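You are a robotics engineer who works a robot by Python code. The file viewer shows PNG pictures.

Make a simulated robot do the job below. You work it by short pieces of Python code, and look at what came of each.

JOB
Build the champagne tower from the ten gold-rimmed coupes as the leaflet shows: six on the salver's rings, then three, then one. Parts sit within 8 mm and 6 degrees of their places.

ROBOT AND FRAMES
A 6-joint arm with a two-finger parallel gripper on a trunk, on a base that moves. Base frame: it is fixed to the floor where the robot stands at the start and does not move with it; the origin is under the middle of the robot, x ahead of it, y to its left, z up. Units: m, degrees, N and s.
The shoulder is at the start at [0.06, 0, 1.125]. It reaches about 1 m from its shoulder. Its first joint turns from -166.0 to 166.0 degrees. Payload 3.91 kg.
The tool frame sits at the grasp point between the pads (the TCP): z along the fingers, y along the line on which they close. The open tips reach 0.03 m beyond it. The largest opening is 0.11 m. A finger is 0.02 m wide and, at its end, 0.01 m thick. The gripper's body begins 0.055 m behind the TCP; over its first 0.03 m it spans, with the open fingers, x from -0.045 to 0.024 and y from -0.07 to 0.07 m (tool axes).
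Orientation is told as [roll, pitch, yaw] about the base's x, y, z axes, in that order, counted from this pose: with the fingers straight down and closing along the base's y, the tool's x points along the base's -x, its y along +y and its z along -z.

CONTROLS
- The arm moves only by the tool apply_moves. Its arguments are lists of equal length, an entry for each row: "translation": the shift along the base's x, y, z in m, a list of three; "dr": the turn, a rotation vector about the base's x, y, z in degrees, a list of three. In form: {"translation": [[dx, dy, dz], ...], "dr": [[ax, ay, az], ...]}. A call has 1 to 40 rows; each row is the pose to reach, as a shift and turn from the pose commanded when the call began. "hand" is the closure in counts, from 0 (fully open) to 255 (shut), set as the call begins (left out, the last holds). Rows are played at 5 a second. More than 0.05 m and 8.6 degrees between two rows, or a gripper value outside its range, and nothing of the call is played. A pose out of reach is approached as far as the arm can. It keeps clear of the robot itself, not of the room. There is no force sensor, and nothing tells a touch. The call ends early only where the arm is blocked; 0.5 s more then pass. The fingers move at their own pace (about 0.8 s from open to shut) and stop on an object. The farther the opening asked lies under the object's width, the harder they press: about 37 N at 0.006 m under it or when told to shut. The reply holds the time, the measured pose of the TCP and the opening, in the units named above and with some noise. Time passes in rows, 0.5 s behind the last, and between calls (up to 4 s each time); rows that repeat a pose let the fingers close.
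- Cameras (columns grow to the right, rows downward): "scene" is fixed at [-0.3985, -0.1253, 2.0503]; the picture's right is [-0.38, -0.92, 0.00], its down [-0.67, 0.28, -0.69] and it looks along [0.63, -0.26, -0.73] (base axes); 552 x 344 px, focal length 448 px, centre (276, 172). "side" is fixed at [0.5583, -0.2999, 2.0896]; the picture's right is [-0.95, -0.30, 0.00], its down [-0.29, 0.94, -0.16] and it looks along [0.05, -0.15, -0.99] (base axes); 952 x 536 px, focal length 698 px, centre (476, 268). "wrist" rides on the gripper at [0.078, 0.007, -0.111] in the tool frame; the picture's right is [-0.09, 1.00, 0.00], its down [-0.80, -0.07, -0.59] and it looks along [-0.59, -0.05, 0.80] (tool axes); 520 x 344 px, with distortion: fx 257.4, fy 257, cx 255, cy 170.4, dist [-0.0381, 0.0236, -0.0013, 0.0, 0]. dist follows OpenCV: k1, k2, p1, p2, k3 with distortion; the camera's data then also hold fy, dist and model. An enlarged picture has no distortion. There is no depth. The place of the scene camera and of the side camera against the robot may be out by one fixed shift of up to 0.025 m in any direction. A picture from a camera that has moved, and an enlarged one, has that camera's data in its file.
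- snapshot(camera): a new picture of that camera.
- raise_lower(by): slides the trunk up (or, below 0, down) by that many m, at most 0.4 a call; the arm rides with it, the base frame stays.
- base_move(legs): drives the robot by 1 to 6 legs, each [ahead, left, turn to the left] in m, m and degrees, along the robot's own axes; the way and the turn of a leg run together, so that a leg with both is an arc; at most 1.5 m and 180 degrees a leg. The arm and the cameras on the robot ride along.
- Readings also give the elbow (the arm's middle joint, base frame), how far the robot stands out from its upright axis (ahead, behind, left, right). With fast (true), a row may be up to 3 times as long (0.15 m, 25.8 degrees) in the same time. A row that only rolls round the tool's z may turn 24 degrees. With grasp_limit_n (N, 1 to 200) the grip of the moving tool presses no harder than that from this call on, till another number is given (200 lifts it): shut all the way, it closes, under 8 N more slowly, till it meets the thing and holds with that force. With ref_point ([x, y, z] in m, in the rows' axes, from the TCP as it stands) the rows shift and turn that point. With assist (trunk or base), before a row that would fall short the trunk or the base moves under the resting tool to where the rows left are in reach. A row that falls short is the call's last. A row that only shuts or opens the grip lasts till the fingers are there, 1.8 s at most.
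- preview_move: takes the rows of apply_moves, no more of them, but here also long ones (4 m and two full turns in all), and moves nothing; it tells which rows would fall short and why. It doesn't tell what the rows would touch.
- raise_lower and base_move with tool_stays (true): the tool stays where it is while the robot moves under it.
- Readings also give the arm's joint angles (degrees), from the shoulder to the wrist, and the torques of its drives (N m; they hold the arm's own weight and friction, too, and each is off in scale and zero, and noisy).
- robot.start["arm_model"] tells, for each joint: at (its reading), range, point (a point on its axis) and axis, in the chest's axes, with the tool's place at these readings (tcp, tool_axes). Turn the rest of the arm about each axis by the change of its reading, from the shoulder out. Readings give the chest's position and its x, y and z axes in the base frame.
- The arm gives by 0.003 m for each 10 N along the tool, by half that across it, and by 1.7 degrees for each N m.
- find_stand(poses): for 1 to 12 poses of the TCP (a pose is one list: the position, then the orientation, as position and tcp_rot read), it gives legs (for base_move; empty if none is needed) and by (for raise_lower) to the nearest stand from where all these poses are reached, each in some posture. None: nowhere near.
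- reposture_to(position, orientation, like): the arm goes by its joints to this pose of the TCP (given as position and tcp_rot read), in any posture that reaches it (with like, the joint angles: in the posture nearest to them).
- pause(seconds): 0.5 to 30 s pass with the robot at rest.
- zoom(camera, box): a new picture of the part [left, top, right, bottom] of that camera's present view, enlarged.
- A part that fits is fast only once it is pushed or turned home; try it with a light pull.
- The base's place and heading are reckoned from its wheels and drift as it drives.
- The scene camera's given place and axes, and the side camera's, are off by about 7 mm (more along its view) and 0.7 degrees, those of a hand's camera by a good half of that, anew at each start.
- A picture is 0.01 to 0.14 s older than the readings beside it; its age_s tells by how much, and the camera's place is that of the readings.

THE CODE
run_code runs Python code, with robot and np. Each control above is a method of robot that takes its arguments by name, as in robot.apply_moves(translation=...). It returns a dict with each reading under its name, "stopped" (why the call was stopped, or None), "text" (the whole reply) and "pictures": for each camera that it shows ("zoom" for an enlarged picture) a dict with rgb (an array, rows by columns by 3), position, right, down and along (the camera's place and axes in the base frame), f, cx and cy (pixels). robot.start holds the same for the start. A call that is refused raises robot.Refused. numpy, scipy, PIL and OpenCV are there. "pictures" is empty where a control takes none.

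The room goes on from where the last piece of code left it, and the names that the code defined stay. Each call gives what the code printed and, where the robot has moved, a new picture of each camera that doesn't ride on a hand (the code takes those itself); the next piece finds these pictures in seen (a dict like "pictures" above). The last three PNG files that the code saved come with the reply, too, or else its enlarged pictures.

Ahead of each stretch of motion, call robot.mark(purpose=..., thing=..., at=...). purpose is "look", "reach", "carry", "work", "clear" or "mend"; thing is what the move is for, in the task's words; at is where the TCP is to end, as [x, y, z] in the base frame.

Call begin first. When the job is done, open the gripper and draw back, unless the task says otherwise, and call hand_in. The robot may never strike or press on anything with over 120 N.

Request:
begin()

```text
The code runs in /workdir/runs/start0.
time_s: 0.0
position: [0.5085, 0.0117, 1.0124]
tcp_rot: [0.0, 0.1, 0.0]
width: 0.1101
joint angles: [-9.8, 36.3, 0.0, 96.7, 0.0, 47.0, 9.8]
joint torques: [-0.3, -21.04, 0.39, -2.97, -1.06, 0.09, 0.0]
elbow: [0.2734, 0.0389, 1.5012]
trunk travel left (down, up): [-0.54, 0.0]
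robot x, y, heading: [-0.0024, 0.0016, 0.1]
stands out: [0.554, 0.28, 0.28, 0.28]
chest position: [0.0011, 0.0008, 1.1264]
chest axes: [[1.0, 0.0, -0.0011], [0.0, 1.0, -0.0002], [0.0011, 0.0002, 1.0]]
at 0 s; pictures: scene, side
```

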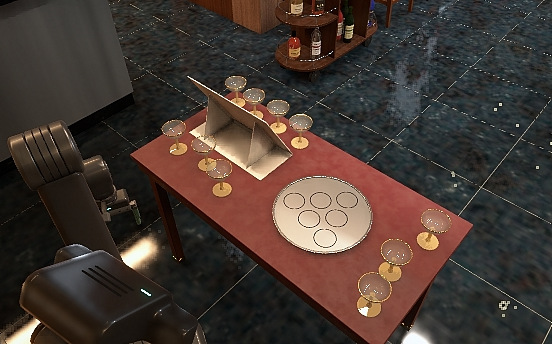

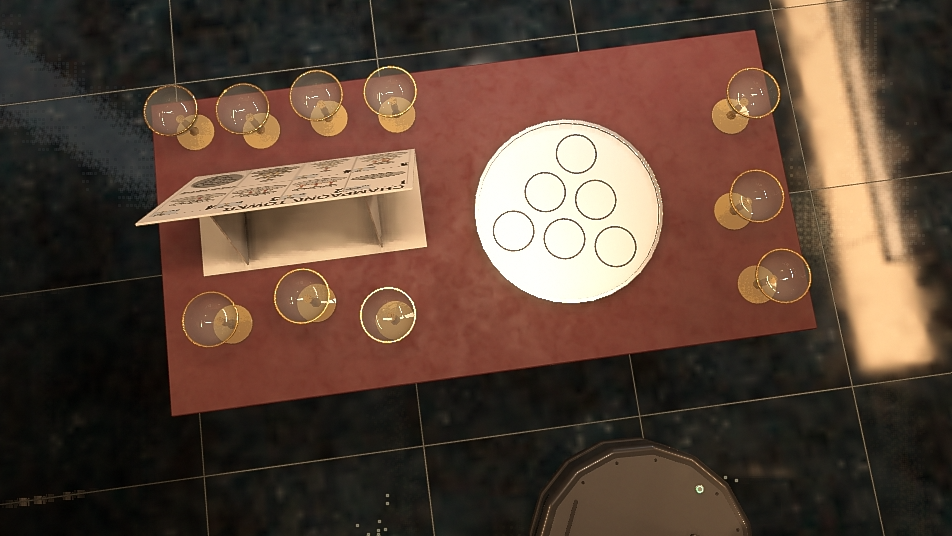

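```python
import numpy as np, cv2
from PIL import Image
print(robot.start.keys())
print(robot.start['arm_model'])
for k,p in robot.start['pictures'].items():
    print(k,{kk:(v if kk!='rgb' else v.shape) for kk,v in p.items()})
z=robot.zoom(camera='side',box=[125,130,435,290])
p=z['pictures']['zoom']; print({kk:(v if kk!='rgb' else v.shape) for kk,v in p.items()})
Image.fromarray(p['rgb']).rotate(180).save('leaf.png')
z=robot.zoom(camera='scene',box=[140,60,340,210])
Image.fromarray(z['pictures']['zoom']['rgb']).save('sc1.png')
w=robot.snapshot(camera='wrist')
print({kk:(v if kk!='rgb' else v.shape) for kk,v in w['pictures']['wrist'].items()})
Image.fromarray(w['pictures']['wrist']['rgb']).save('w.png')
```

```text
dict_keys(['stopped', 'text', 'time_s', 'position', 'tcp_rot', 'width', 'joint angles', 'joint torques', 'elbow', 'trunk travel left (down, up)', 'robot x, y, heading', 'stands out', 'chest position', 'chest axes', 'pictures', 'arm_model'])
{'at': [-9.84, 36.31, 0.0, 96.71, -0.01, 46.98, 9.83], 'range': [[-164.0, 164.0], [-84.0, 118.0], [0.0, 0.0], [2.0, 152.0], [-164.0, 164.0], [-115.0, 115.0], [-172.0, 172.0]], 'point': [[0.059, -0.0002, -0.1798], [0.0588, -0.0002, 0.0002], [0.1339, 0.0128, 0.1042], [0.2696, 0.0364, 0.3765], [0.3191, 0.045, 0.2614], [0.5067, 0.0114, 0.0946], [0.5068, 0.0114, 0.0246]], 'axis': [[0.0011, 0.0002, -1.0], [-0.1708, 0.9853, 0.0], [0.0, 0.0, 0.0], [-0.1708, 0.9853, 0.0], [0.7211, 0.125, -0.6815], [-0.1709, 0.9853, -0.0001], [0.001, 0.0001, -1.0]], 'slides': [False, False, False, False, False, False, False], 'tcp': [0.5069, 0.0114, -0.1104], 'tool_axes': [[-1.0, -0.0001, -0.001], [-0.0001, 1.0, 0.0001], [0.001, 0.0001, -1.0]]}
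scene {'position': array([-0.3985, -0.1253,  2.0503]), 'right': array([-0.3824, -0.924 ,  0.    ]), 'down': array([-0.6726,  0.2784, -0.6857]), 'along': array([ 0.6335, -0.2622, -0.7279]), 'f': 447.5, 'cx': 276.0, 'cy': 172.0, 'age_s': 0.052, 'rgb': (344, 552, 3)}
wrist {'position': array([0.4308, 0.0175, 1.1255]), 'right': array([ 8.91e-02,  9.96e-01, -6.00e-04]), 'down': array([ 0.8018, -0.0713,  0.5934]), 'along': array([ 0.5911, -0.0533, -0.8048]), 'f': 257.4, 'cx': 255.0, 'cy': 170.4, 'fy': 257.0, 'dist': array([-0.0381,  0.0236, -0.0013,  0.    ,  0.    ]), 'model': 'radial', 'age_s': 0.038, 'rgb': (344, 520, 3)}
side {'position': array([ 0.5583, -0.2999,  2.0896]), 'right': array([-0.9543, -0.2987,  0.    ]), 'down': array([-0.2948,  0.9417, -0.1623]), 'along': array([ 0.0485, -0.1548, -0.9867]), 'f': 697.9, 'cx': 476.0, 'cy': 268.0, 'age_s': 0.085, 'rgb': (536, 952, 3)}
{'position': array([ 0.5583, -0.2999,  2.0896]), 'right': array([-0.9543, -0.2987,  0.    ]), 'down': array([-0.2948,  0.9417, -0.1623]), 'along': array([ 0.0485, -0.1548, -0.9867]), 'f': 2143.4, 'cx': 1077.9, 'cy': 446.1, 'age_s': 0.085, 'rgb': (536, 952, 3)}
{'position': array([0.4308, 0.0175, 1.1255]), 'right': array([ 8.91e-02,  9.96e-01, -6.00e-04]), 'down': array([ 0.8018, -0.0713,  0.5934]), 'along': array([ 0.5911, -0.0533, -0.8048]), 'f': 257.4, 'cx': 255.0, 'cy': 170.4, 'fy': 257.0, 'dist': array([-0.0381,  0.0236, -0.0013,  0.    ,  0.    ]), 'model': 'radial', 'age_s': 0.038, 'rgb': (344, 520, 3)}
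at 0 s; pictures: leaf.png, sc1.png, w.png
```

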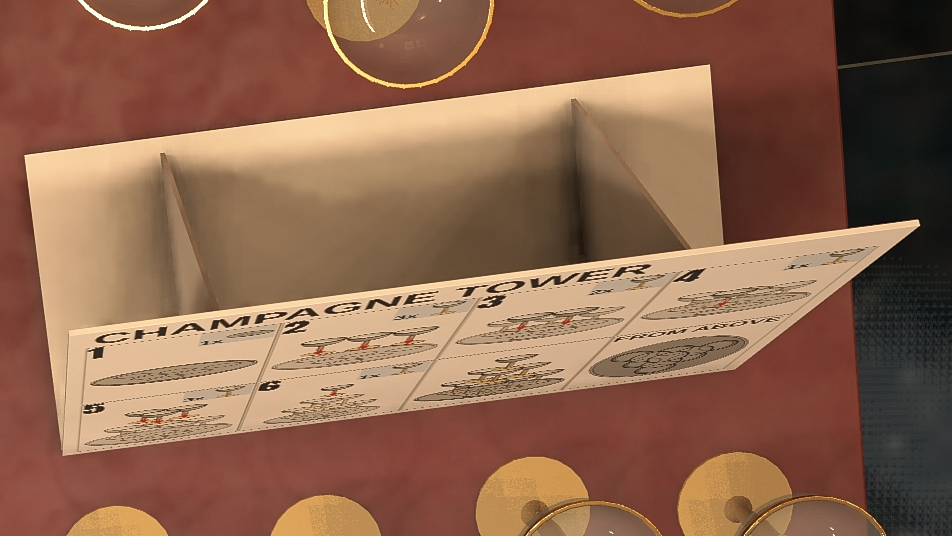

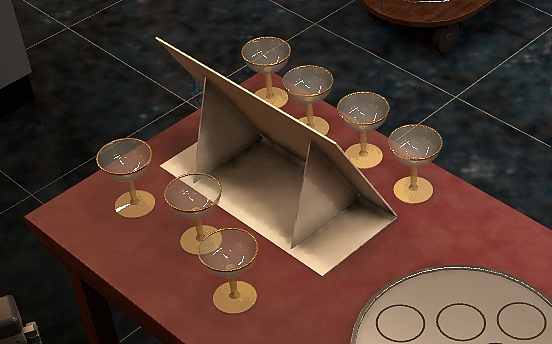

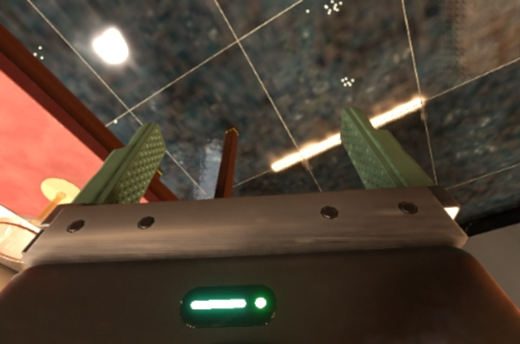

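```python
def proj(p,X):
    X=np.atleast_2d(np.array(X,float))-p['position']
    x=X@p['right'];y=X@p['down'];z=X@p['along']
    a=x/z;b=y/z
    fy=p.get('fy',p['f'])
    if 'dist' in p:
        k1,k2,p1,p2,k3=p['dist'];r2=a*a+b*b
        s=1+k1*r2+k2*r2**2+k3*r2**3
        a,b=a*s+2*p1*a*b+p2*(r2+2*a*a), b*s+p1*(r2+2*b*b)+2*p2*a*b
    return np.c_[p['cx']+p['f']*a,p['cy']+fy*b]
def ray(p,uv):
    uv=np.atleast_2d(np.array(uv,float))
    fy=p.get('fy',p['f'])
    if 'dist' in p:
        K=np.array([[p['f'],0,p['cx']],[0,fy,p['cy']],[0,0,1]])
        n=cv2.undistortPoints(uv.reshape(-1,1,2),K,np.array(p['dist'])).reshape(-1,2)
        a,b=n[:,0],n[:,1]
    else:
        a=(uv[:,0]-p['cx'])/p['f'];b=(uv[:,1]-p['cy'])/fy
    d=a[:,None]*p['right']+b[:,None]*p['down']+p['along']
    return d/np.linalg.norm(d,axis=1,keepdims=True)
def onz(p,uv,z):
    d=ray(p,uv);t=(z-p['position'][2])/d[:,2]
    return p['position']+d*t[:,None]
def tri(ps,uvs):
    A=np.zeros((3,3));b=np.zeros(3)
    for p,uv in zip(ps,uvs):
        d=ray(p,uv)[0];M=np.eye(3)-np.outer(d,d);A+=M;b+=M@p['position']
    X=np.linalg.solve(A,b)
    return X,[proj(p,X)[0]-uv for p,uv in zip(ps,uvs)]
S=robot.start['pictures']['side'];C=robot.start['pictures']['scene']
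# mosaic at 6x
def mosaic(cam,box,s=6,n=1):
    P=robot.start['pictures'][cam];H,W=P['rgb'].shape[:2]
    w=W/s;h=H/s
    l,t,r,b=box
    out=np.zeros((int((b-t)*s),int((r-l)*s),3),np.float32);cnt=np.zeros(out.shape[:2],np.float32)
    for x in np.arange(l,r,w*0.95):
        for y in np.arange(t,b,h*0.95):
          for _ in range(n):
            x0=min(x,W-w);y0=min(y,H-h)
            p=robot.zoom(camera=cam,box=[x0,y0,x0+w,y0+h])['pictures']['zoom']
            k=s*P['f']/p['f']
            M=np.array([[k,0,s*(P['cx']-l)-k*p['cx']],[0,k,s*(P['cy']-t)-k*p['cy']]])
            out+=cv2.warpAffine(p['rgb'].astype(np.float32),M,out.shape[1::-1])
            cnt+=cv2.warpAffine(np.ones((H,W),np.float32),M,out.shape[1::-1])
    q=dict(P);q.update(f=P['f']*s,cx=s*(P['cx']-l),cy=s*(P['cy']-t),rgb=np.clip(out/np.maximum(cnt,1e-3)[...,None],0,255).astype(np.uint8))
    return q
L=mosaic('side',[130,140,425,230],6,3)
k=697.9/2143.4
def z2s(u,v):
    u=951-u;v=535-v
    return [(u-1077.9)*k+476,(v-446.1)*k+268]
cs=np.array([z2s(69,331),z2s(919,224),z2s(733,369),z2s(63,455)]);print(cs)
src=(cs-[130,140])*6
Hm=cv2.getPerspectiveTransform(src.astype(np.float32),np.float32([[20,20],[1580,20],[1580,980],[20,980]]))
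im=cv2.warpPerspective(L['rgb'],Hm,(1600,1000),flags=cv2.INTER_CUBIC)
Image.fromarray(im).save('leaf.png')
```

```text
[[412.21414108 189.17122796]
 [135.45058785 224.01087524]
 [196.01296538 176.79826911]
 [414.16776617 148.7963096 ]]
at 0 s; pictures: leaf.png
```

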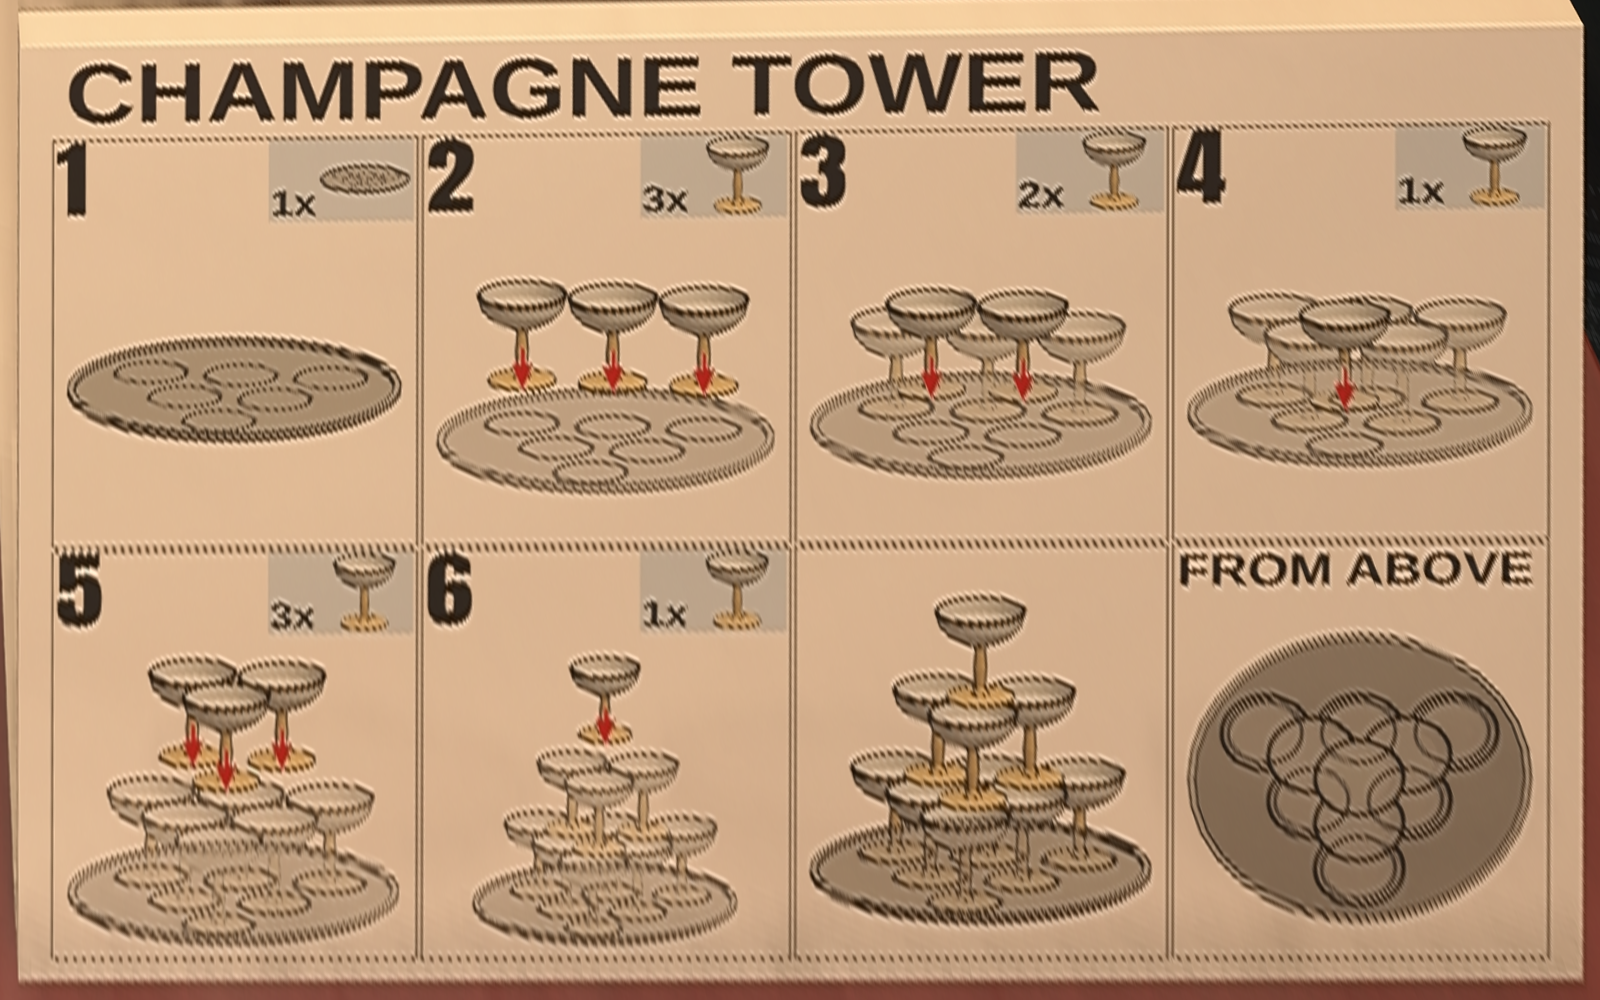

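```python
MS=mosaic('side',[130,20,830,420],4,1)
MC=mosaic('scene',[120,60,490,344],6,1)
print(MS['rgb'].shape,MC['rgb'].shape)
Image.fromarray(MS['rgb']).save('ms.png');Image.fromarray(MC['rgb']).save('mc.png')
```

```text
(1600, 2800, 3) (1704, 2220, 3)
at 0 s; pictures: none, as the robot has not moved
```

View /workdir/runs/start0/ms.png

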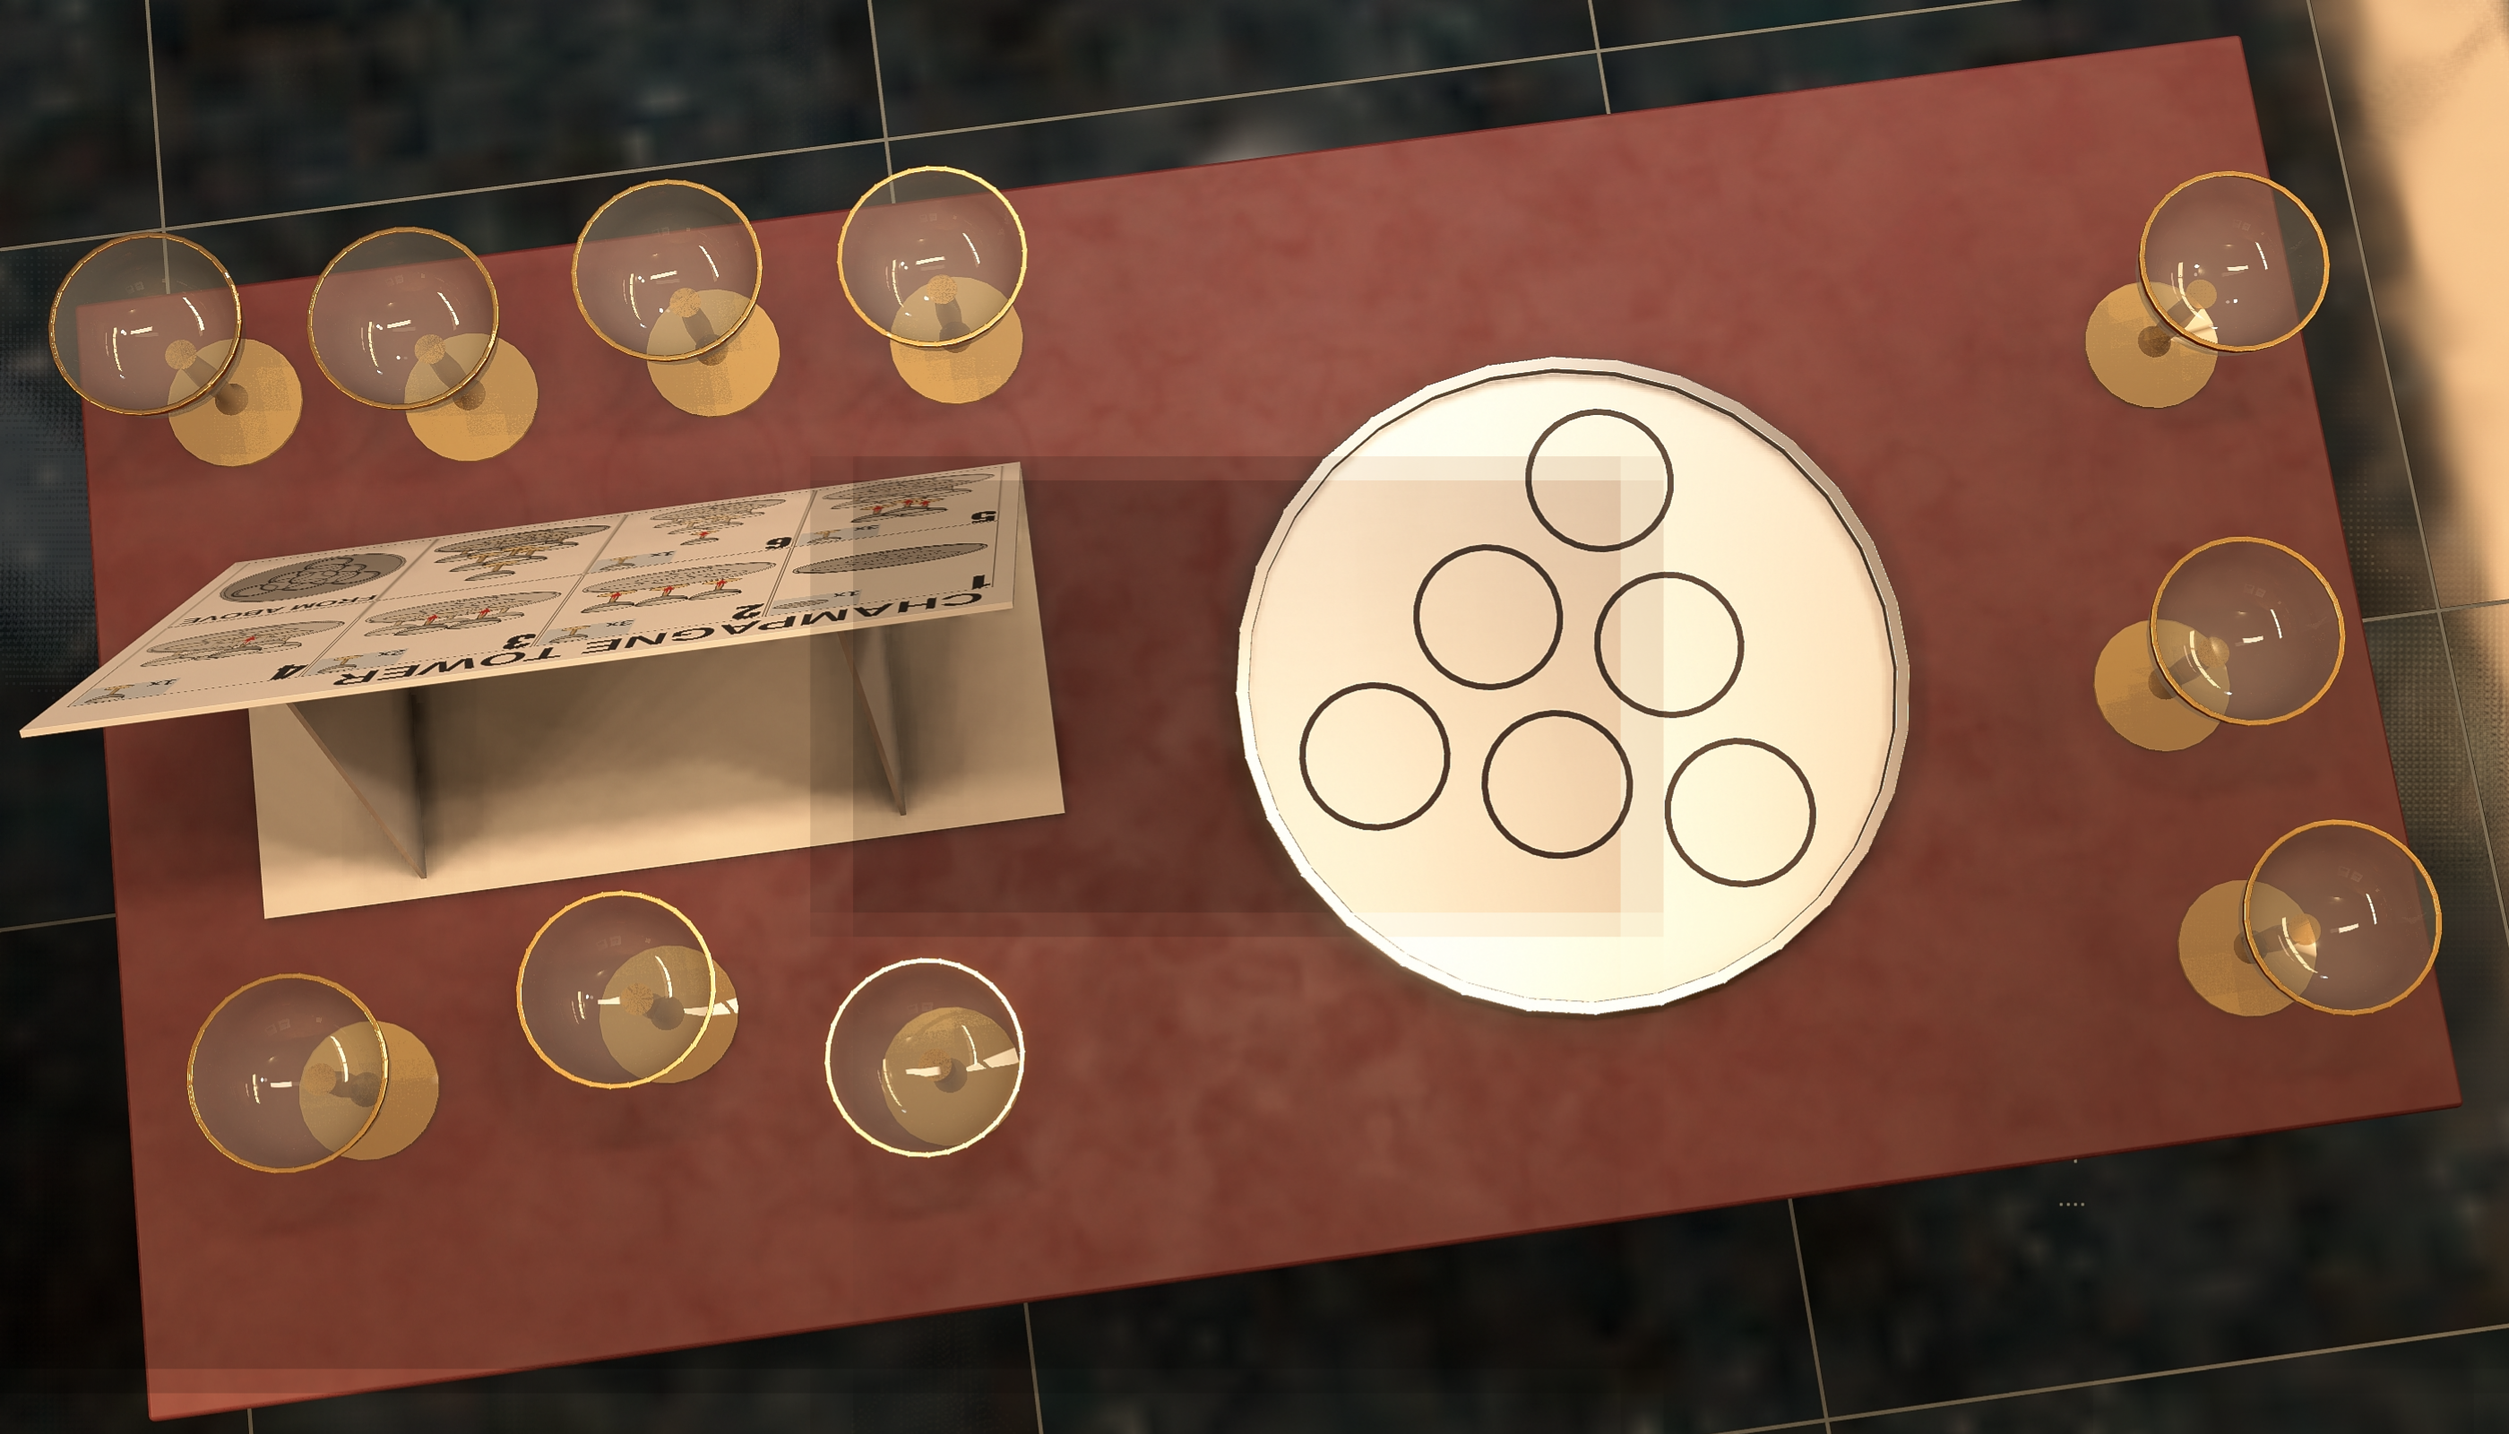

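View /workdir/runs/start0/mc.png

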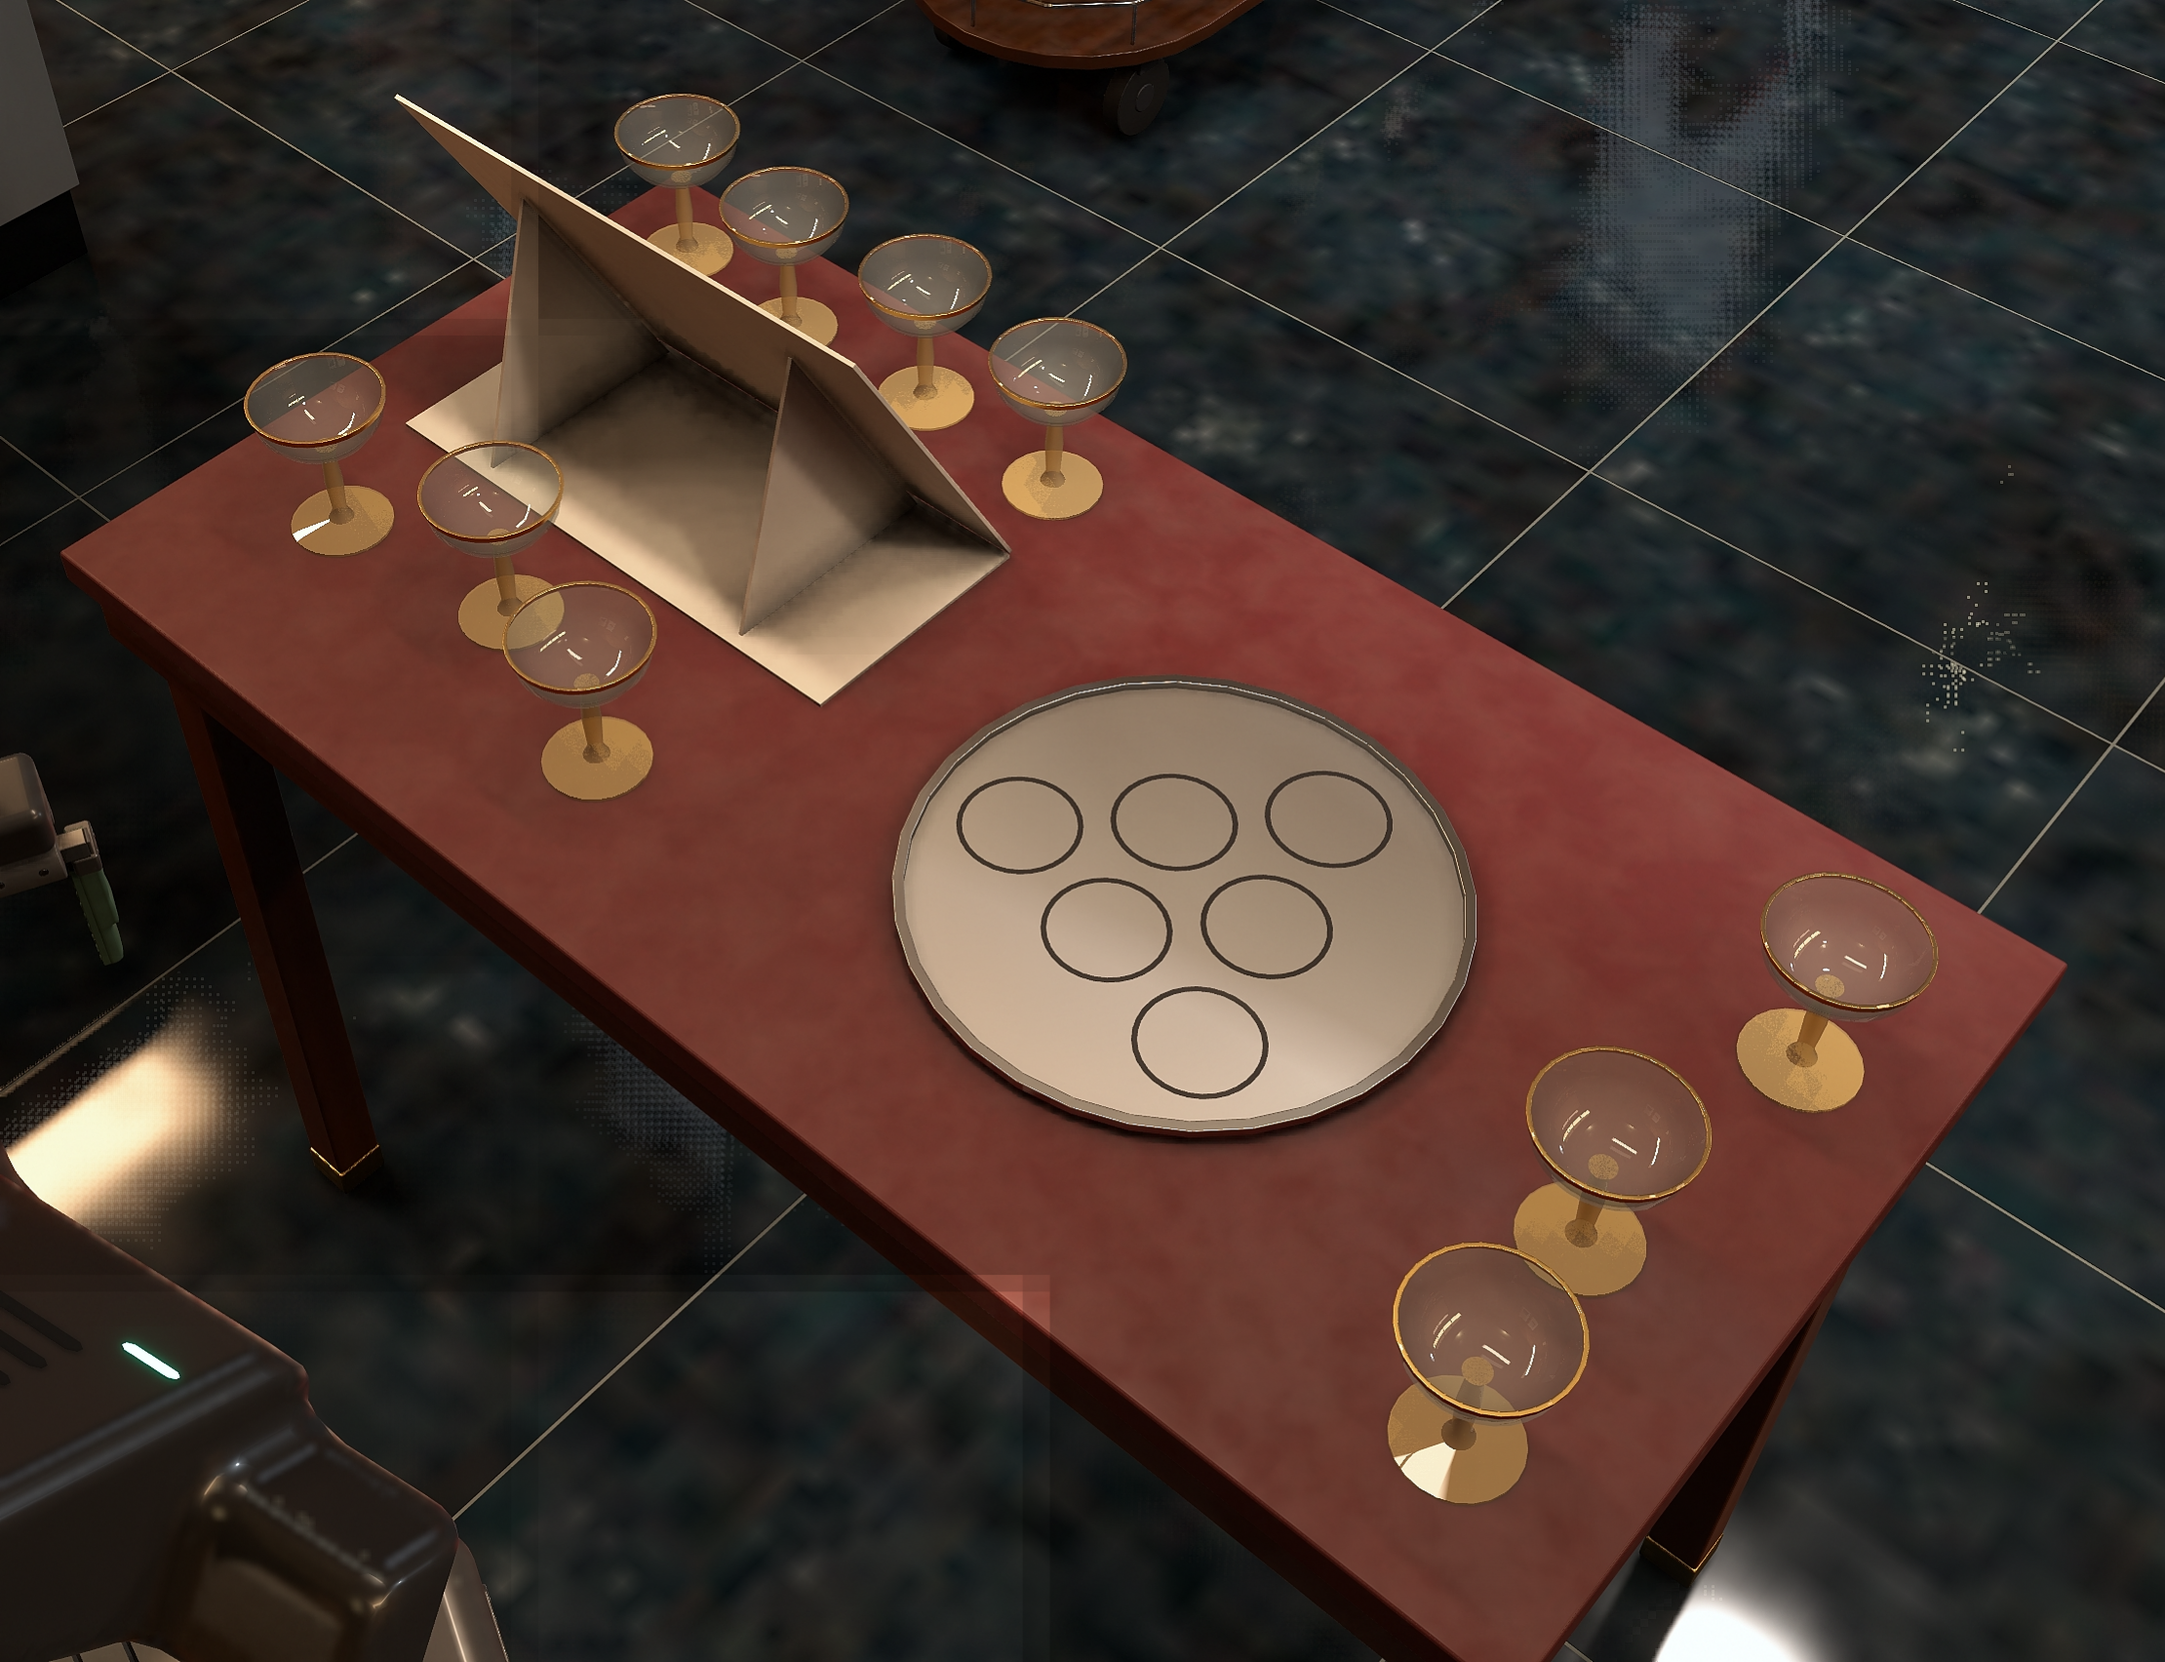

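```python
ks=2800/2548;kc=2220/2189
pts={
'tabNL':((152,1441),(62,558)),
'tabFR':((2275,37),(2089,975)),
'leafTL':((21,745),(402,97)),
'leafTR':((1029,614),(864,368)),
'leafbNL':((269,932),(411,428)),
'leafbNR':((1081,825),(830,711)),
'leafbFR':((1036,470),(1021,560)),
'ringA':((1396,768),(1031,834)),
'ringB':((1581,796),(1119,940)),
'ringC':((1767,825),(1213,1053)),
'ringD':((1511,626),(1187,831)),
'ringE':((1695,654),(1281,936)),
'ringF':((1624,487),(1343,828)),
'rimF1':((148,329),(684,133)),
'rimF2':((409,323),(792,210)),
'rimF3':((677,274),(935,279)),
'rimF4':((947,260),(1069,367)),
'rimN1':((293,1089),(318,404)),
'rimN2':((626,1005),(496,497)),
'rimN3':((939,1073),(587,644)),
'rimR1':((2269,265),(1869,951)),
'rimR2':((2282,640),(1636,1136)),
'rimR3':((2379,931),(1508,1344)),
'ftF3':((724,358),(936,402)),
'ftF4':((971,345),(1064,490)),
'ftN1':((374,1107),(346,526)),
'ftN2':((679,1030),(516,618)),
'ftN3':((967,1093),(604,766)),
'ftR1':((2185,350),(1820,1071)),
'ftR2':((2196,696),(1597,1251)),
'ftR3':((2283,962),(1474,1454)),
}
T={}
for k,(a,b) in pts.items():
    X,r=tri([MS,MC],[np.array(a)*ks,np.array(b)*kc]);T[k]=X
    print(k,X.round(4),np.round(r,1).tolist())
```

```text
tabNL [ 1.0984 -0.0689  0.7147] [[5.7, -8.2], [-6.8, -0.0]]
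tabFR [ 0.2238 -1.155   0.7461] [[-3.3, 5.4], [4.7, -2.1]]
leafTL [ 1.1571 -0.3783  0.9897] [[2.9, -4.6], [-3.3, 0.3]]
leafTR [ 0.7464 -0.5612  1.0097] [[-0.7, 1.2], [0.9, -0.2]]
leafbNL [ 1.1384 -0.3401  0.714 ] [[2.0, -3.3], [-2.7, 0.3]]
leafbNR [ 0.7303 -0.5248  0.7333] [[0.0, -0.2], [-0.2, 0.2]]
leafbFR [ 0.8178 -0.7071  0.7287] [[-2.5, 4.9], [3.7, -1.2]]
ringA [ 0.5761 -0.6041  0.7398] [[-0.6, 1.0], [0.8, -0.1]]
ringB [ 0.476  -0.6187  0.7423] [[-0.5, 0.9], [0.7, -0.1]]
ringC [ 0.3761 -0.6326  0.7462] [[-0.3, 0.5], [0.4, 0.0]]
ringD [ 0.5392 -0.6979  0.7411] [[-1.3, 2.4], [2.0, -0.6]]
ringE [ 0.439  -0.7121  0.7447] [[-1.0, 1.7], [1.4, -0.4]]
ringF [ 0.5023 -0.7915  0.7426] [[-1.9, 3.5], [2.9, -1.0]]
rimF1 [ 1.2682 -0.6139  0.8235] [[-1.7, 2.9], [2.0, -0.5]]
rimF2 [ 1.1362 -0.6557  0.8291] [[-2.2, 4.1], [2.8, -0.8]]
rimF3 [ 1.0085 -0.7197  0.8378] [[-2.4, 4.8], [3.3, -1.1]]
rimF4 [ 0.8754 -0.7662  0.8439] [[-2.8, 5.8], [4.1, -1.5]]
rimN1 [ 1.0473 -0.267   0.836 ] [[2.6, -4.0], [-3.2, 0.3]]
rimN2 [ 0.9032 -0.3545  0.841 ] [[1.4, -2.5], [-2.0, 0.4]]
rimN3 [ 0.7437 -0.3684  0.8479] [[1.2, -2.3], [-2.0, 0.4]]
rimR1 [ 0.2268 -0.9572  0.8659] [[-2.6, 4.2], [3.6, -1.5]]
rimR2 [ 0.1733 -0.7692  0.8649] [[-1.2, 1.9], [1.7, -0.5]]
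rimR3 [ 0.0937 -0.6418  0.8662] [[0.3, -0.4], [-0.6, 0.4]]
ftF3 [ 1.0093 -0.7209  0.7182] [[-2.0, 3.8], [2.8, -0.8]]
ftF4 [ 0.8766 -0.7675  0.7246] [[-2.3, 4.5], [3.3, -1.1]]
ftN1 [ 1.0483 -0.2678  0.7177] [[2.4, -3.9], [-3.3, 0.3]]
ftN2 [ 0.9034 -0.3551  0.7251] [[1.1, -2.0], [-1.8, 0.4]]
ftN3 [ 0.7434 -0.3689  0.7314] [[1.0, -1.9], [-1.7, 0.4]]
ftR1 [ 0.2271 -0.9592  0.7472] [[-1.8, 3.0], [2.7, -1.0]]
ftR2 [ 0.1735 -0.7701  0.7481] [[-0.6, 1.0], [0.8, -0.1]]
ftR3 [ 0.0939 -0.6431  0.7485] [[0.3, -0.4], [-0.6, 0.4]]
at 0 s; pictures: none, as the robot has not moved
```

```python
G=mosaic('scene',[0,110,200,344],6,1)
Image.fromarray((255*(G['rgb']/255.)**0.6).astype(np.uint8)).save('g.png')
a=MC['rgb'][80:560,600:1200]
Image.fromarray(cv2.resize(a,None,fx=2.5,fy=2.5,interpolation=cv2.INTER_CUBIC)).save('c.png')
print(robot.start['text'])
```

```text
time_s: 0.0
position: [0.5085, 0.0117, 1.0124]
tcp_rot: [0.0, 0.1, 0.0]
width: 0.1101
joint angles: [-9.8, 36.3, 0.0, 96.7, 0.0, 47.0, 9.8]
joint torques: [-0.3, -21.04, 0.39, -2.97, -1.06, 0.09, 0.0]
elbow: [0.2734, 0.0389, 1.5012]
trunk travel left (down, up): [-0.54, 0.0]
robot x, y, heading: [-0.0024, 0.0016, 0.1]
stands out: [0.554, 0.28, 0.28, 0.28]
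chest position: [0.0011, 0.0008, 1.1264]
chest axes: [[1.0, 0.0, -0.0011], [0.0, 1.0, -0.0002], [0.0011, 0.0002, 1.0]]
at 0 s; pictures: g.png, c.png
```

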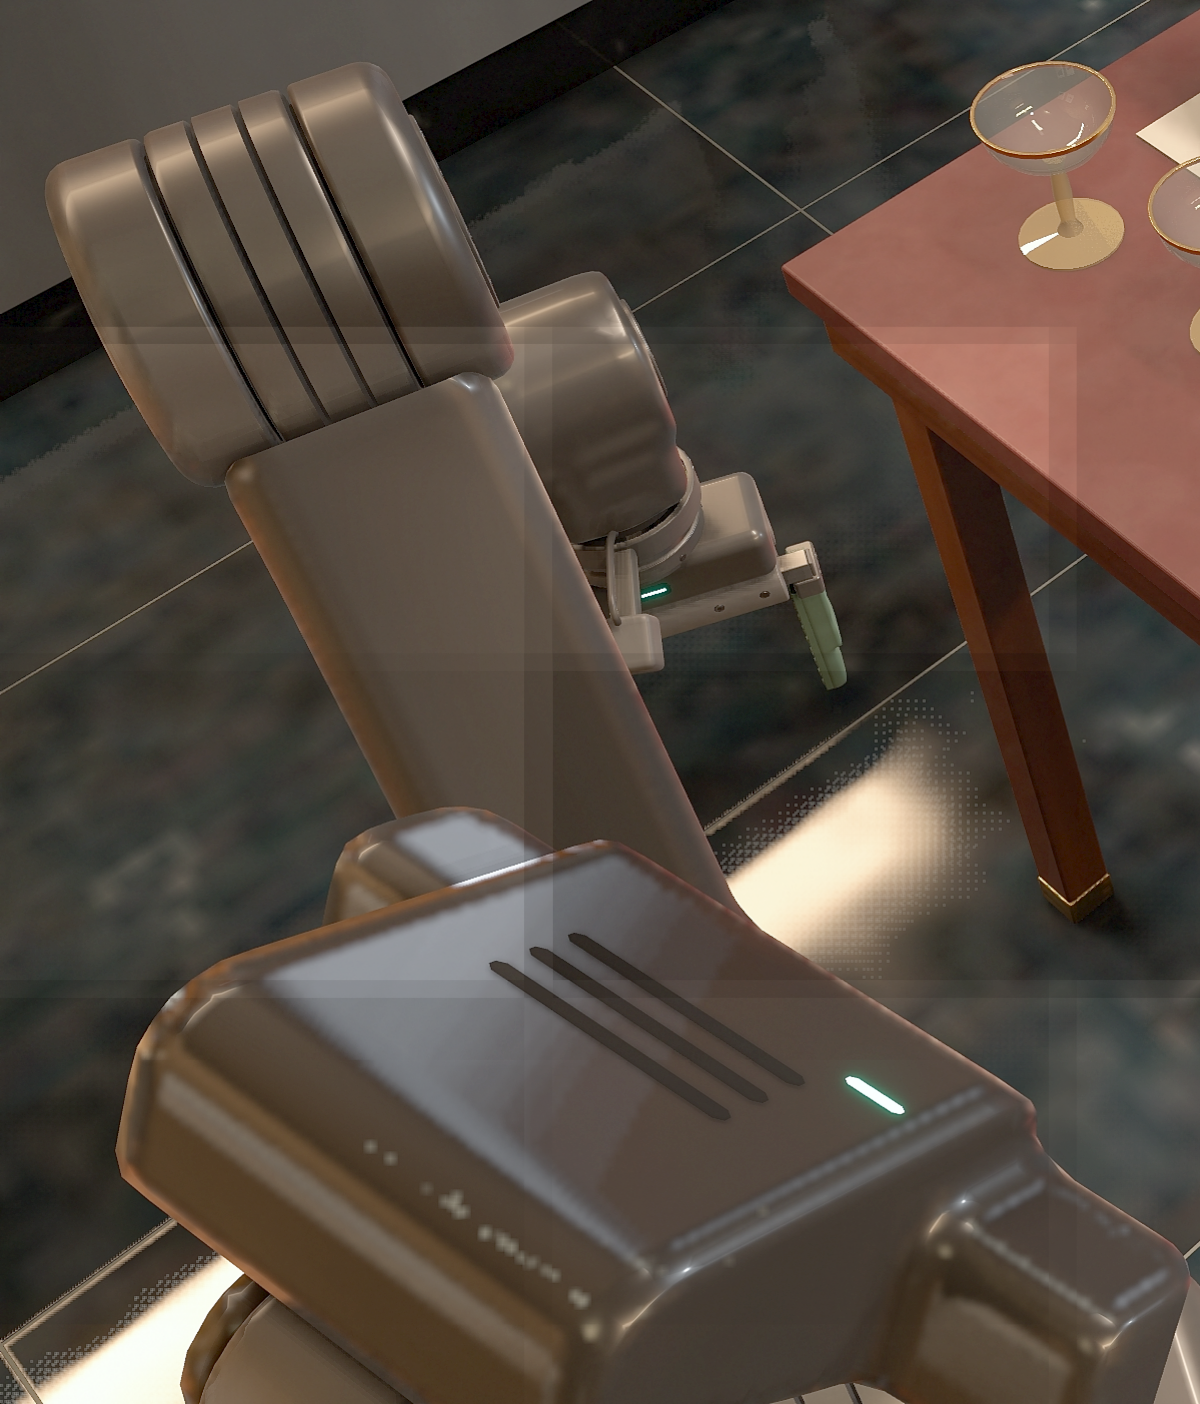

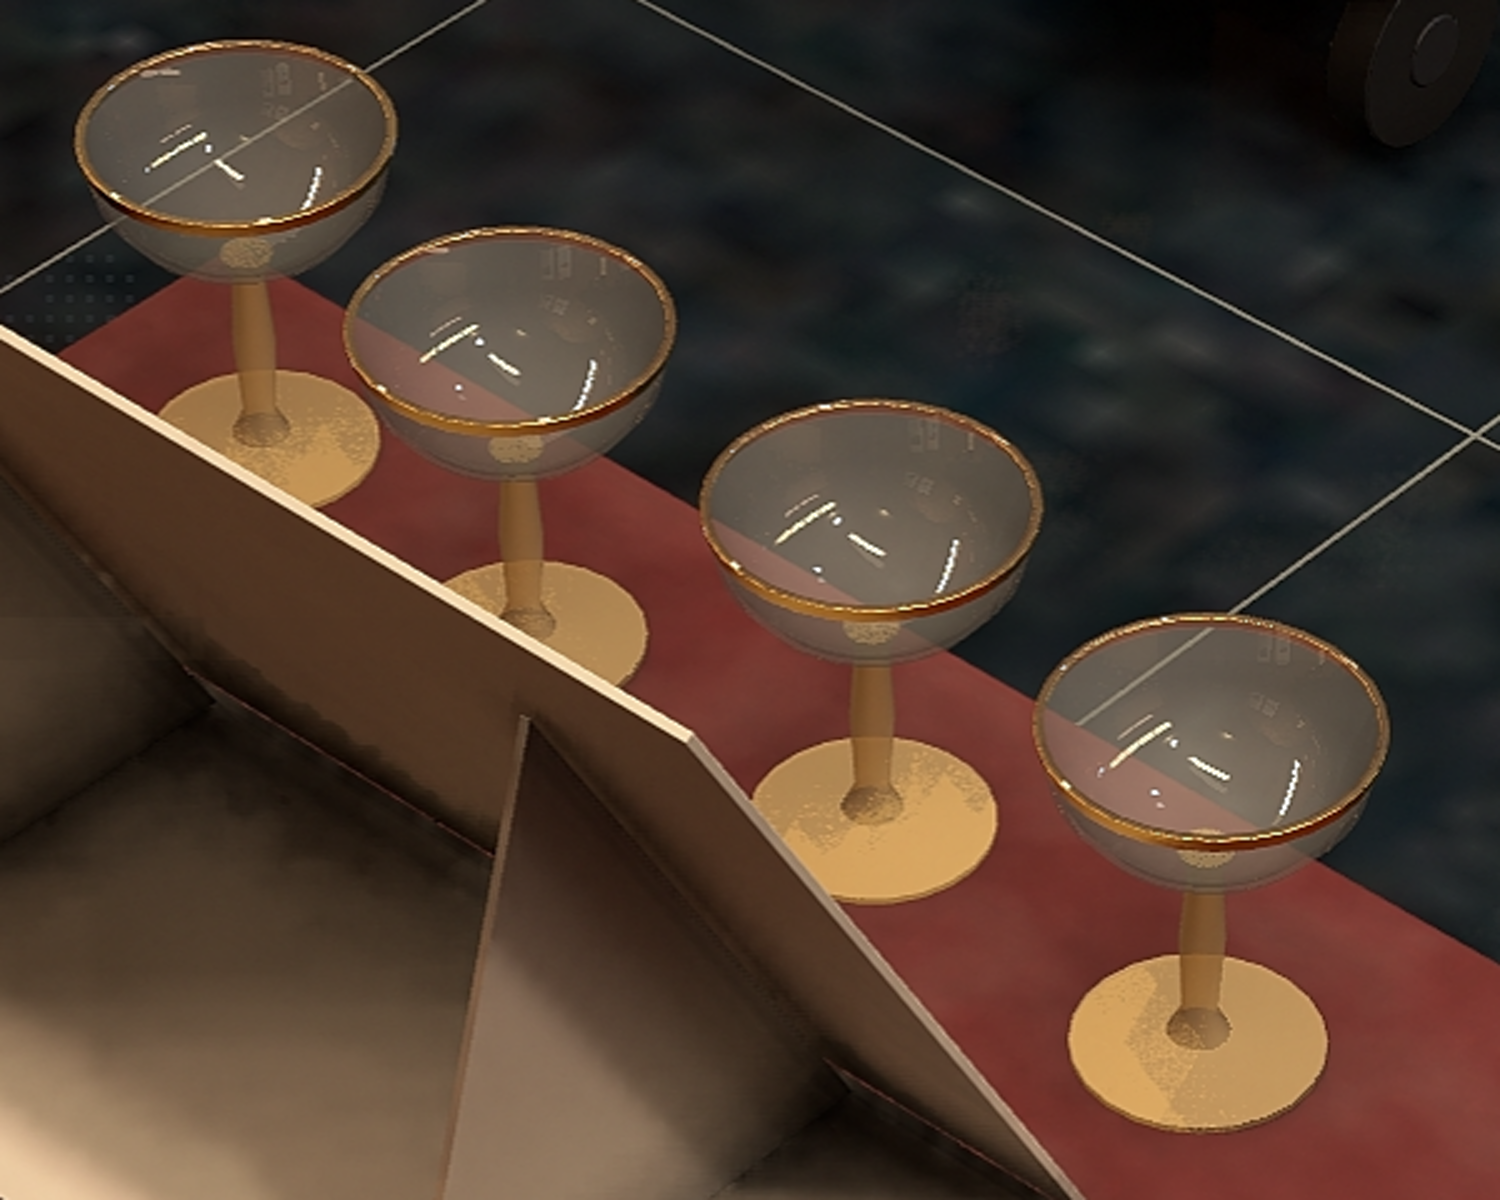

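```python
from scipy.ndimage import map_coordinates, gaussian_filter1d, gaussian_filter
from scipy.optimize import least_squares
from scipy.spatial.transform import Rotation as Rot
def circ(c,r,n=72,nrm=None):
    t=np.linspace(0,2*np.pi,n,endpoint=False)
    P=np.c_[r*np.cos(t),r*np.sin(t),0*t]
    if nrm is not None:
        P[:,2]=-(P[:,0]*nrm[0]+P[:,1]*nrm[1])
    return np.array(c)+P
def gold(rgb):
    f=rgb.astype(np.float32)
    return f[...,0]*0.3+f[...,1]*1.0-f[...,2]*0.8
def detect(p,P3,kind,win,wid=1.5,img=None):
    uv=proj(p,P3);tg=np.roll(uv,-1,0)-np.roll(uv,1,0);n=np.c_[tg[:,1],-tg[:,0]];n/=np.linalg.norm(n,axis=1,keepdims=True)
    if np.mean(np.sum(n*(uv-uv.mean(0)),1))<0:n=-n
    if img is None:
        img=-p['rgb'].astype(np.float32).mean(2) if kind=='dark' else gold(p['rgb'])
    pad=4*wid
    s=np.arange(-win-pad,win+pad+.01,0.25);tt=np.c_[-n[:,1],n[:,0]]
    pr=0
    for o in(-1.5,0,1.5):
        q=uv[:,None]+s[None,:,None]*n[:,None]+o*tt[:,None]
        pr=pr+map_coordinates(img,[q[...,1],q[...,0]],order=1,mode='nearest')/3
    if kind=='edge': sc=-gaussian_filter1d(pr,wid*4,axis=1,order=1,mode='nearest')*wid*4
    else:
        g=gaussian_filter1d(pr,wid*2,axis=1,mode='nearest');k=int(wid*4*2)
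        sc=g-np.maximum(np.roll(g,k,1),np.roll(g,-k,1))*0.5-(np.roll(g,k,1)+np.roll(g,-k,1))*0.25
    sc[:,np.abs(s)>win]=-1e9
    i=sc.argmax(1);v=sc.max(1)
    out=uv+s[i][:,None]*n
    H,W=img.shape
    ok=(np.abs(s[i])<win-0.3)&(v>(5 if kind=='edge' else 12))&(out[:,0]>5)&(out[:,1]>5)&(out[:,0]<W-5)&(out[:,1]<H-5)
    return out[ok]
def corr(p,d):
    q=dict(p);R=Rot.from_rotvec(d[3:6]).as_matrix()
    q['position']=p['position']+d[:3]
    for k in('right','down','along'):q[k]=R@p[k]
    return q
names=['N1','N2','N3','R1','R2','R3','F1','F2','F3','F4'];rn='ABCDEF'
def resc(p,uv,c,r):
    X=onz(p,uv,c[2]);d=X[:,:2]-c[:2];rr=np.linalg.norm(d,axis=1)
    Y=X.copy();Y[:,:2]=c[:2]+d*(r/rr)[:,None]
    # pixel distance normal to the ellipse
    t=np.c_[-d[:,1],d[:,0],0*rr]/rr[:,None]
    a=proj(p,Y);b=proj(p,Y+t*1e-4)-a;b/=np.linalg.norm(b,axis=1,keepdims=True)
    e=uv-a
    return e[:,0]*b[:,1]-e[:,1]*b[:,0]
obs=[]
for ci,p in enumerate([MS,MC]):
    gi=gold(p['rgb']);di=-p['rgb'].astype(np.float32).mean(2);kk=[ks,kc][ci]
    for k,(a) in pts.items():
        if k[:3]=='rim':kind,r,im='gold',0.048,gi
        elif k[:4]=='ring':kind,r,im='dark',0.0395,di
        elif k[:2]=='ft':kind,r,im='edge',0.036,gi
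        else: continue
        c=onz(p,np.array(a[ci])*kk,T[k][2])[0]
        for win in(6,3):
            uv=detect(p,circ(c,r),kind,win,1.5 if kind=='edge' else 2,im)
            f=least_squares(lambda x:resc(p,uv,np.r_[x[:2],c[2]],x[2]),np.r_[c[:2],r],loss='cauchy',f_scale=0.7)
            c[:2]=f.x[:2];r=f.x[2]
        uv=uv[np.abs(f.fun)<1.5]
        obs.append((ci,k,uv));print(ci,k,len(uv),round(r,4),np.median(np.abs(f.fun)).round(2),end=' | ')
def unpack(x):
    return [corr(MS,x[:6]),corr(MC,x[6:12])],x[12:19],x[19:39].reshape(10,2),x[39:51].reshape(6,2)
def fun(x):
    cams,(zf,zr,zs,rf,rr,rs,_),g,rg=unpack(x);out=[]
    for ci,k,uv in obs:
        if k[:3]=='rim':c=np.r_[g[names.index(k[3:])],zr];r=rr
        elif k[:4]=='ring':c=np.r_[rg[rn.index(k[4])],zs];r=rs
        else:c=np.r_[g[names.index(k[2:])],zf];r=rf
        out.append(resc(cams[ci],uv,c,r))
    return np.concatenate(out+[x[:3]/0.005*.5,x[6:9]/0.005*.5,x[3:6]/0.008*.5,x[9:12]/0.008*.5,[x[18]]])
x0=np.r_[np.zeros(12),0.735,0.853,0.742,0.036,0.048,0.0395,0,np.ravel([T['rim'+n][:2] for n in names]),np.ravel([T['ring'+n][:2] for n in rn])]
f=least_squares(fun,x0,loss='soft_l1',x_scale=0.01);xb=f.x
print('\nrms',np.std(f.fun));print(xb[:19].round(4));
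cams,par,g0,rg0=unpack(xb)
print(g0.round(4),rg0.round(4))
from scipy.spatial.distance import pdist
print(np.sort(pdist(rg0)).round(4))
```

```text
0 ringA 72 0.04 0.04 | 0 ringB 72 0.0399 0.03 | 0 ringC 72 0.0397 0.02 | 0 ringD 72 0.0399 0.06 | 0 ringE 72 0.0398 0.01 | 0 ringF 72 0.0399 0.02 | 0 rimF1 72 0.0497 0.28 | 0 rimF2 72 0.0494 0.25 | 0 rimF3 72 0.049 0.24 | 0 rimF4 72 0.0487 0.24 | 0 rimN1 72 0.0489 0.24 | 0 rimN2 72 0.0487 0.24 | 0 rimN3 72 0.0484 0.23 | 0 rimR1 72 0.0477 0.25 | 0 rimR2 72 0.0477 0.24 | 0 rimR3 72 0.0475 0.25 | 0 ftF3 68 0.0383 0.25 | 0 ftF4 67 0.0381 0.24 | 0 ftN1 70 0.0381 0.22 | 0 ftN2 67 0.0379 0.24 | 0 ftN3 62 0.0376 0.22 | 0 ftR1 66 0.0373 0.22 | 0 ftR2 65 0.0372 0.03 | 0 ftR3 69 0.0372 0.24 | 1 ringA 72 0.0392 0.23 | 1 ringB 72 0.0392 0.22 | 1 ringC 72 0.0392 0.23 | 1 ringD 72 0.0392 0.24 | 1 ringE 72 0.0392 0.24 | 1 ringF 72 0.0392 0.24 | 1 rimF1 71 0.0479 0.27 | 1 rimF2 71 0.0479 0.31 | 1 rimF3 72 0.0477 0.26 | 1 rimF4 69 0.0476 0.29 | 1 rimN1 70 0.0476 0.28 | 1 rimN2 57 0.0475 0.27 | 1 rimN3 61 0.0474 0.24 | 1 rimR1 70 0.047 0.3 | 1 rimR2 72 0.0471 0.25 | 1 rimR3 72 0.0471 0.25 | 1 ftF3 59 0.0375 0.16 | 1 ftF4 72 0.0373 0.24 | 1 ftN1 71 0.0373 0.24 | 1 ftN2 70 0.0371 0.23 | 1 ftN3 72 0.0369 0.23 | 1 ftR1 72 0.0368 0.22 | 1 ftR2 61 0.0367 0.25 | 1 ftR3 64 0.0368 0.25 | 
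rms 0.32318586484014955
[-2.000e-04 -1.700e-03 -3.000e-03  7.000e-03  7.600e-03  3.000e-03
  2.000e-04  1.700e-03  3.000e-03  1.900e-03 -1.260e-02  1.200e-03
  7.876e-01  9.009e-01  7.910e-01  3.600e-02  4.610e-02  3.830e-02
  0.000e+00]
[[ 1.0113 -0.259 ]
 [ 0.8766 -0.3433]
 [ 0.7263 -0.3571]
 [ 0.2298 -0.9328]
 [ 0.1773 -0.7499]
 [ 0.0995 -0.6263]
 [ 1.211  -0.5853]
 [ 1.0905 -0.6268]
 [ 0.9743 -0.6904]
 [ 0.8509 -0.7375]] [[ 0.5662 -0.585 ]
 [ 0.4699 -0.5997]
 [ 0.3737 -0.6144]
 [ 0.5308 -0.6757]
 [ 0.4345 -0.6904]
 [ 0.4954 -0.7664]]
[0.0974 0.0974 0.0974 0.0974 0.0974 0.0974 0.0974 0.0974 0.0974 0.1687
 0.1687 0.1687 0.1947 0.1948 0.1948]
at 0 s; pictures: none, as the robot has not moved
```

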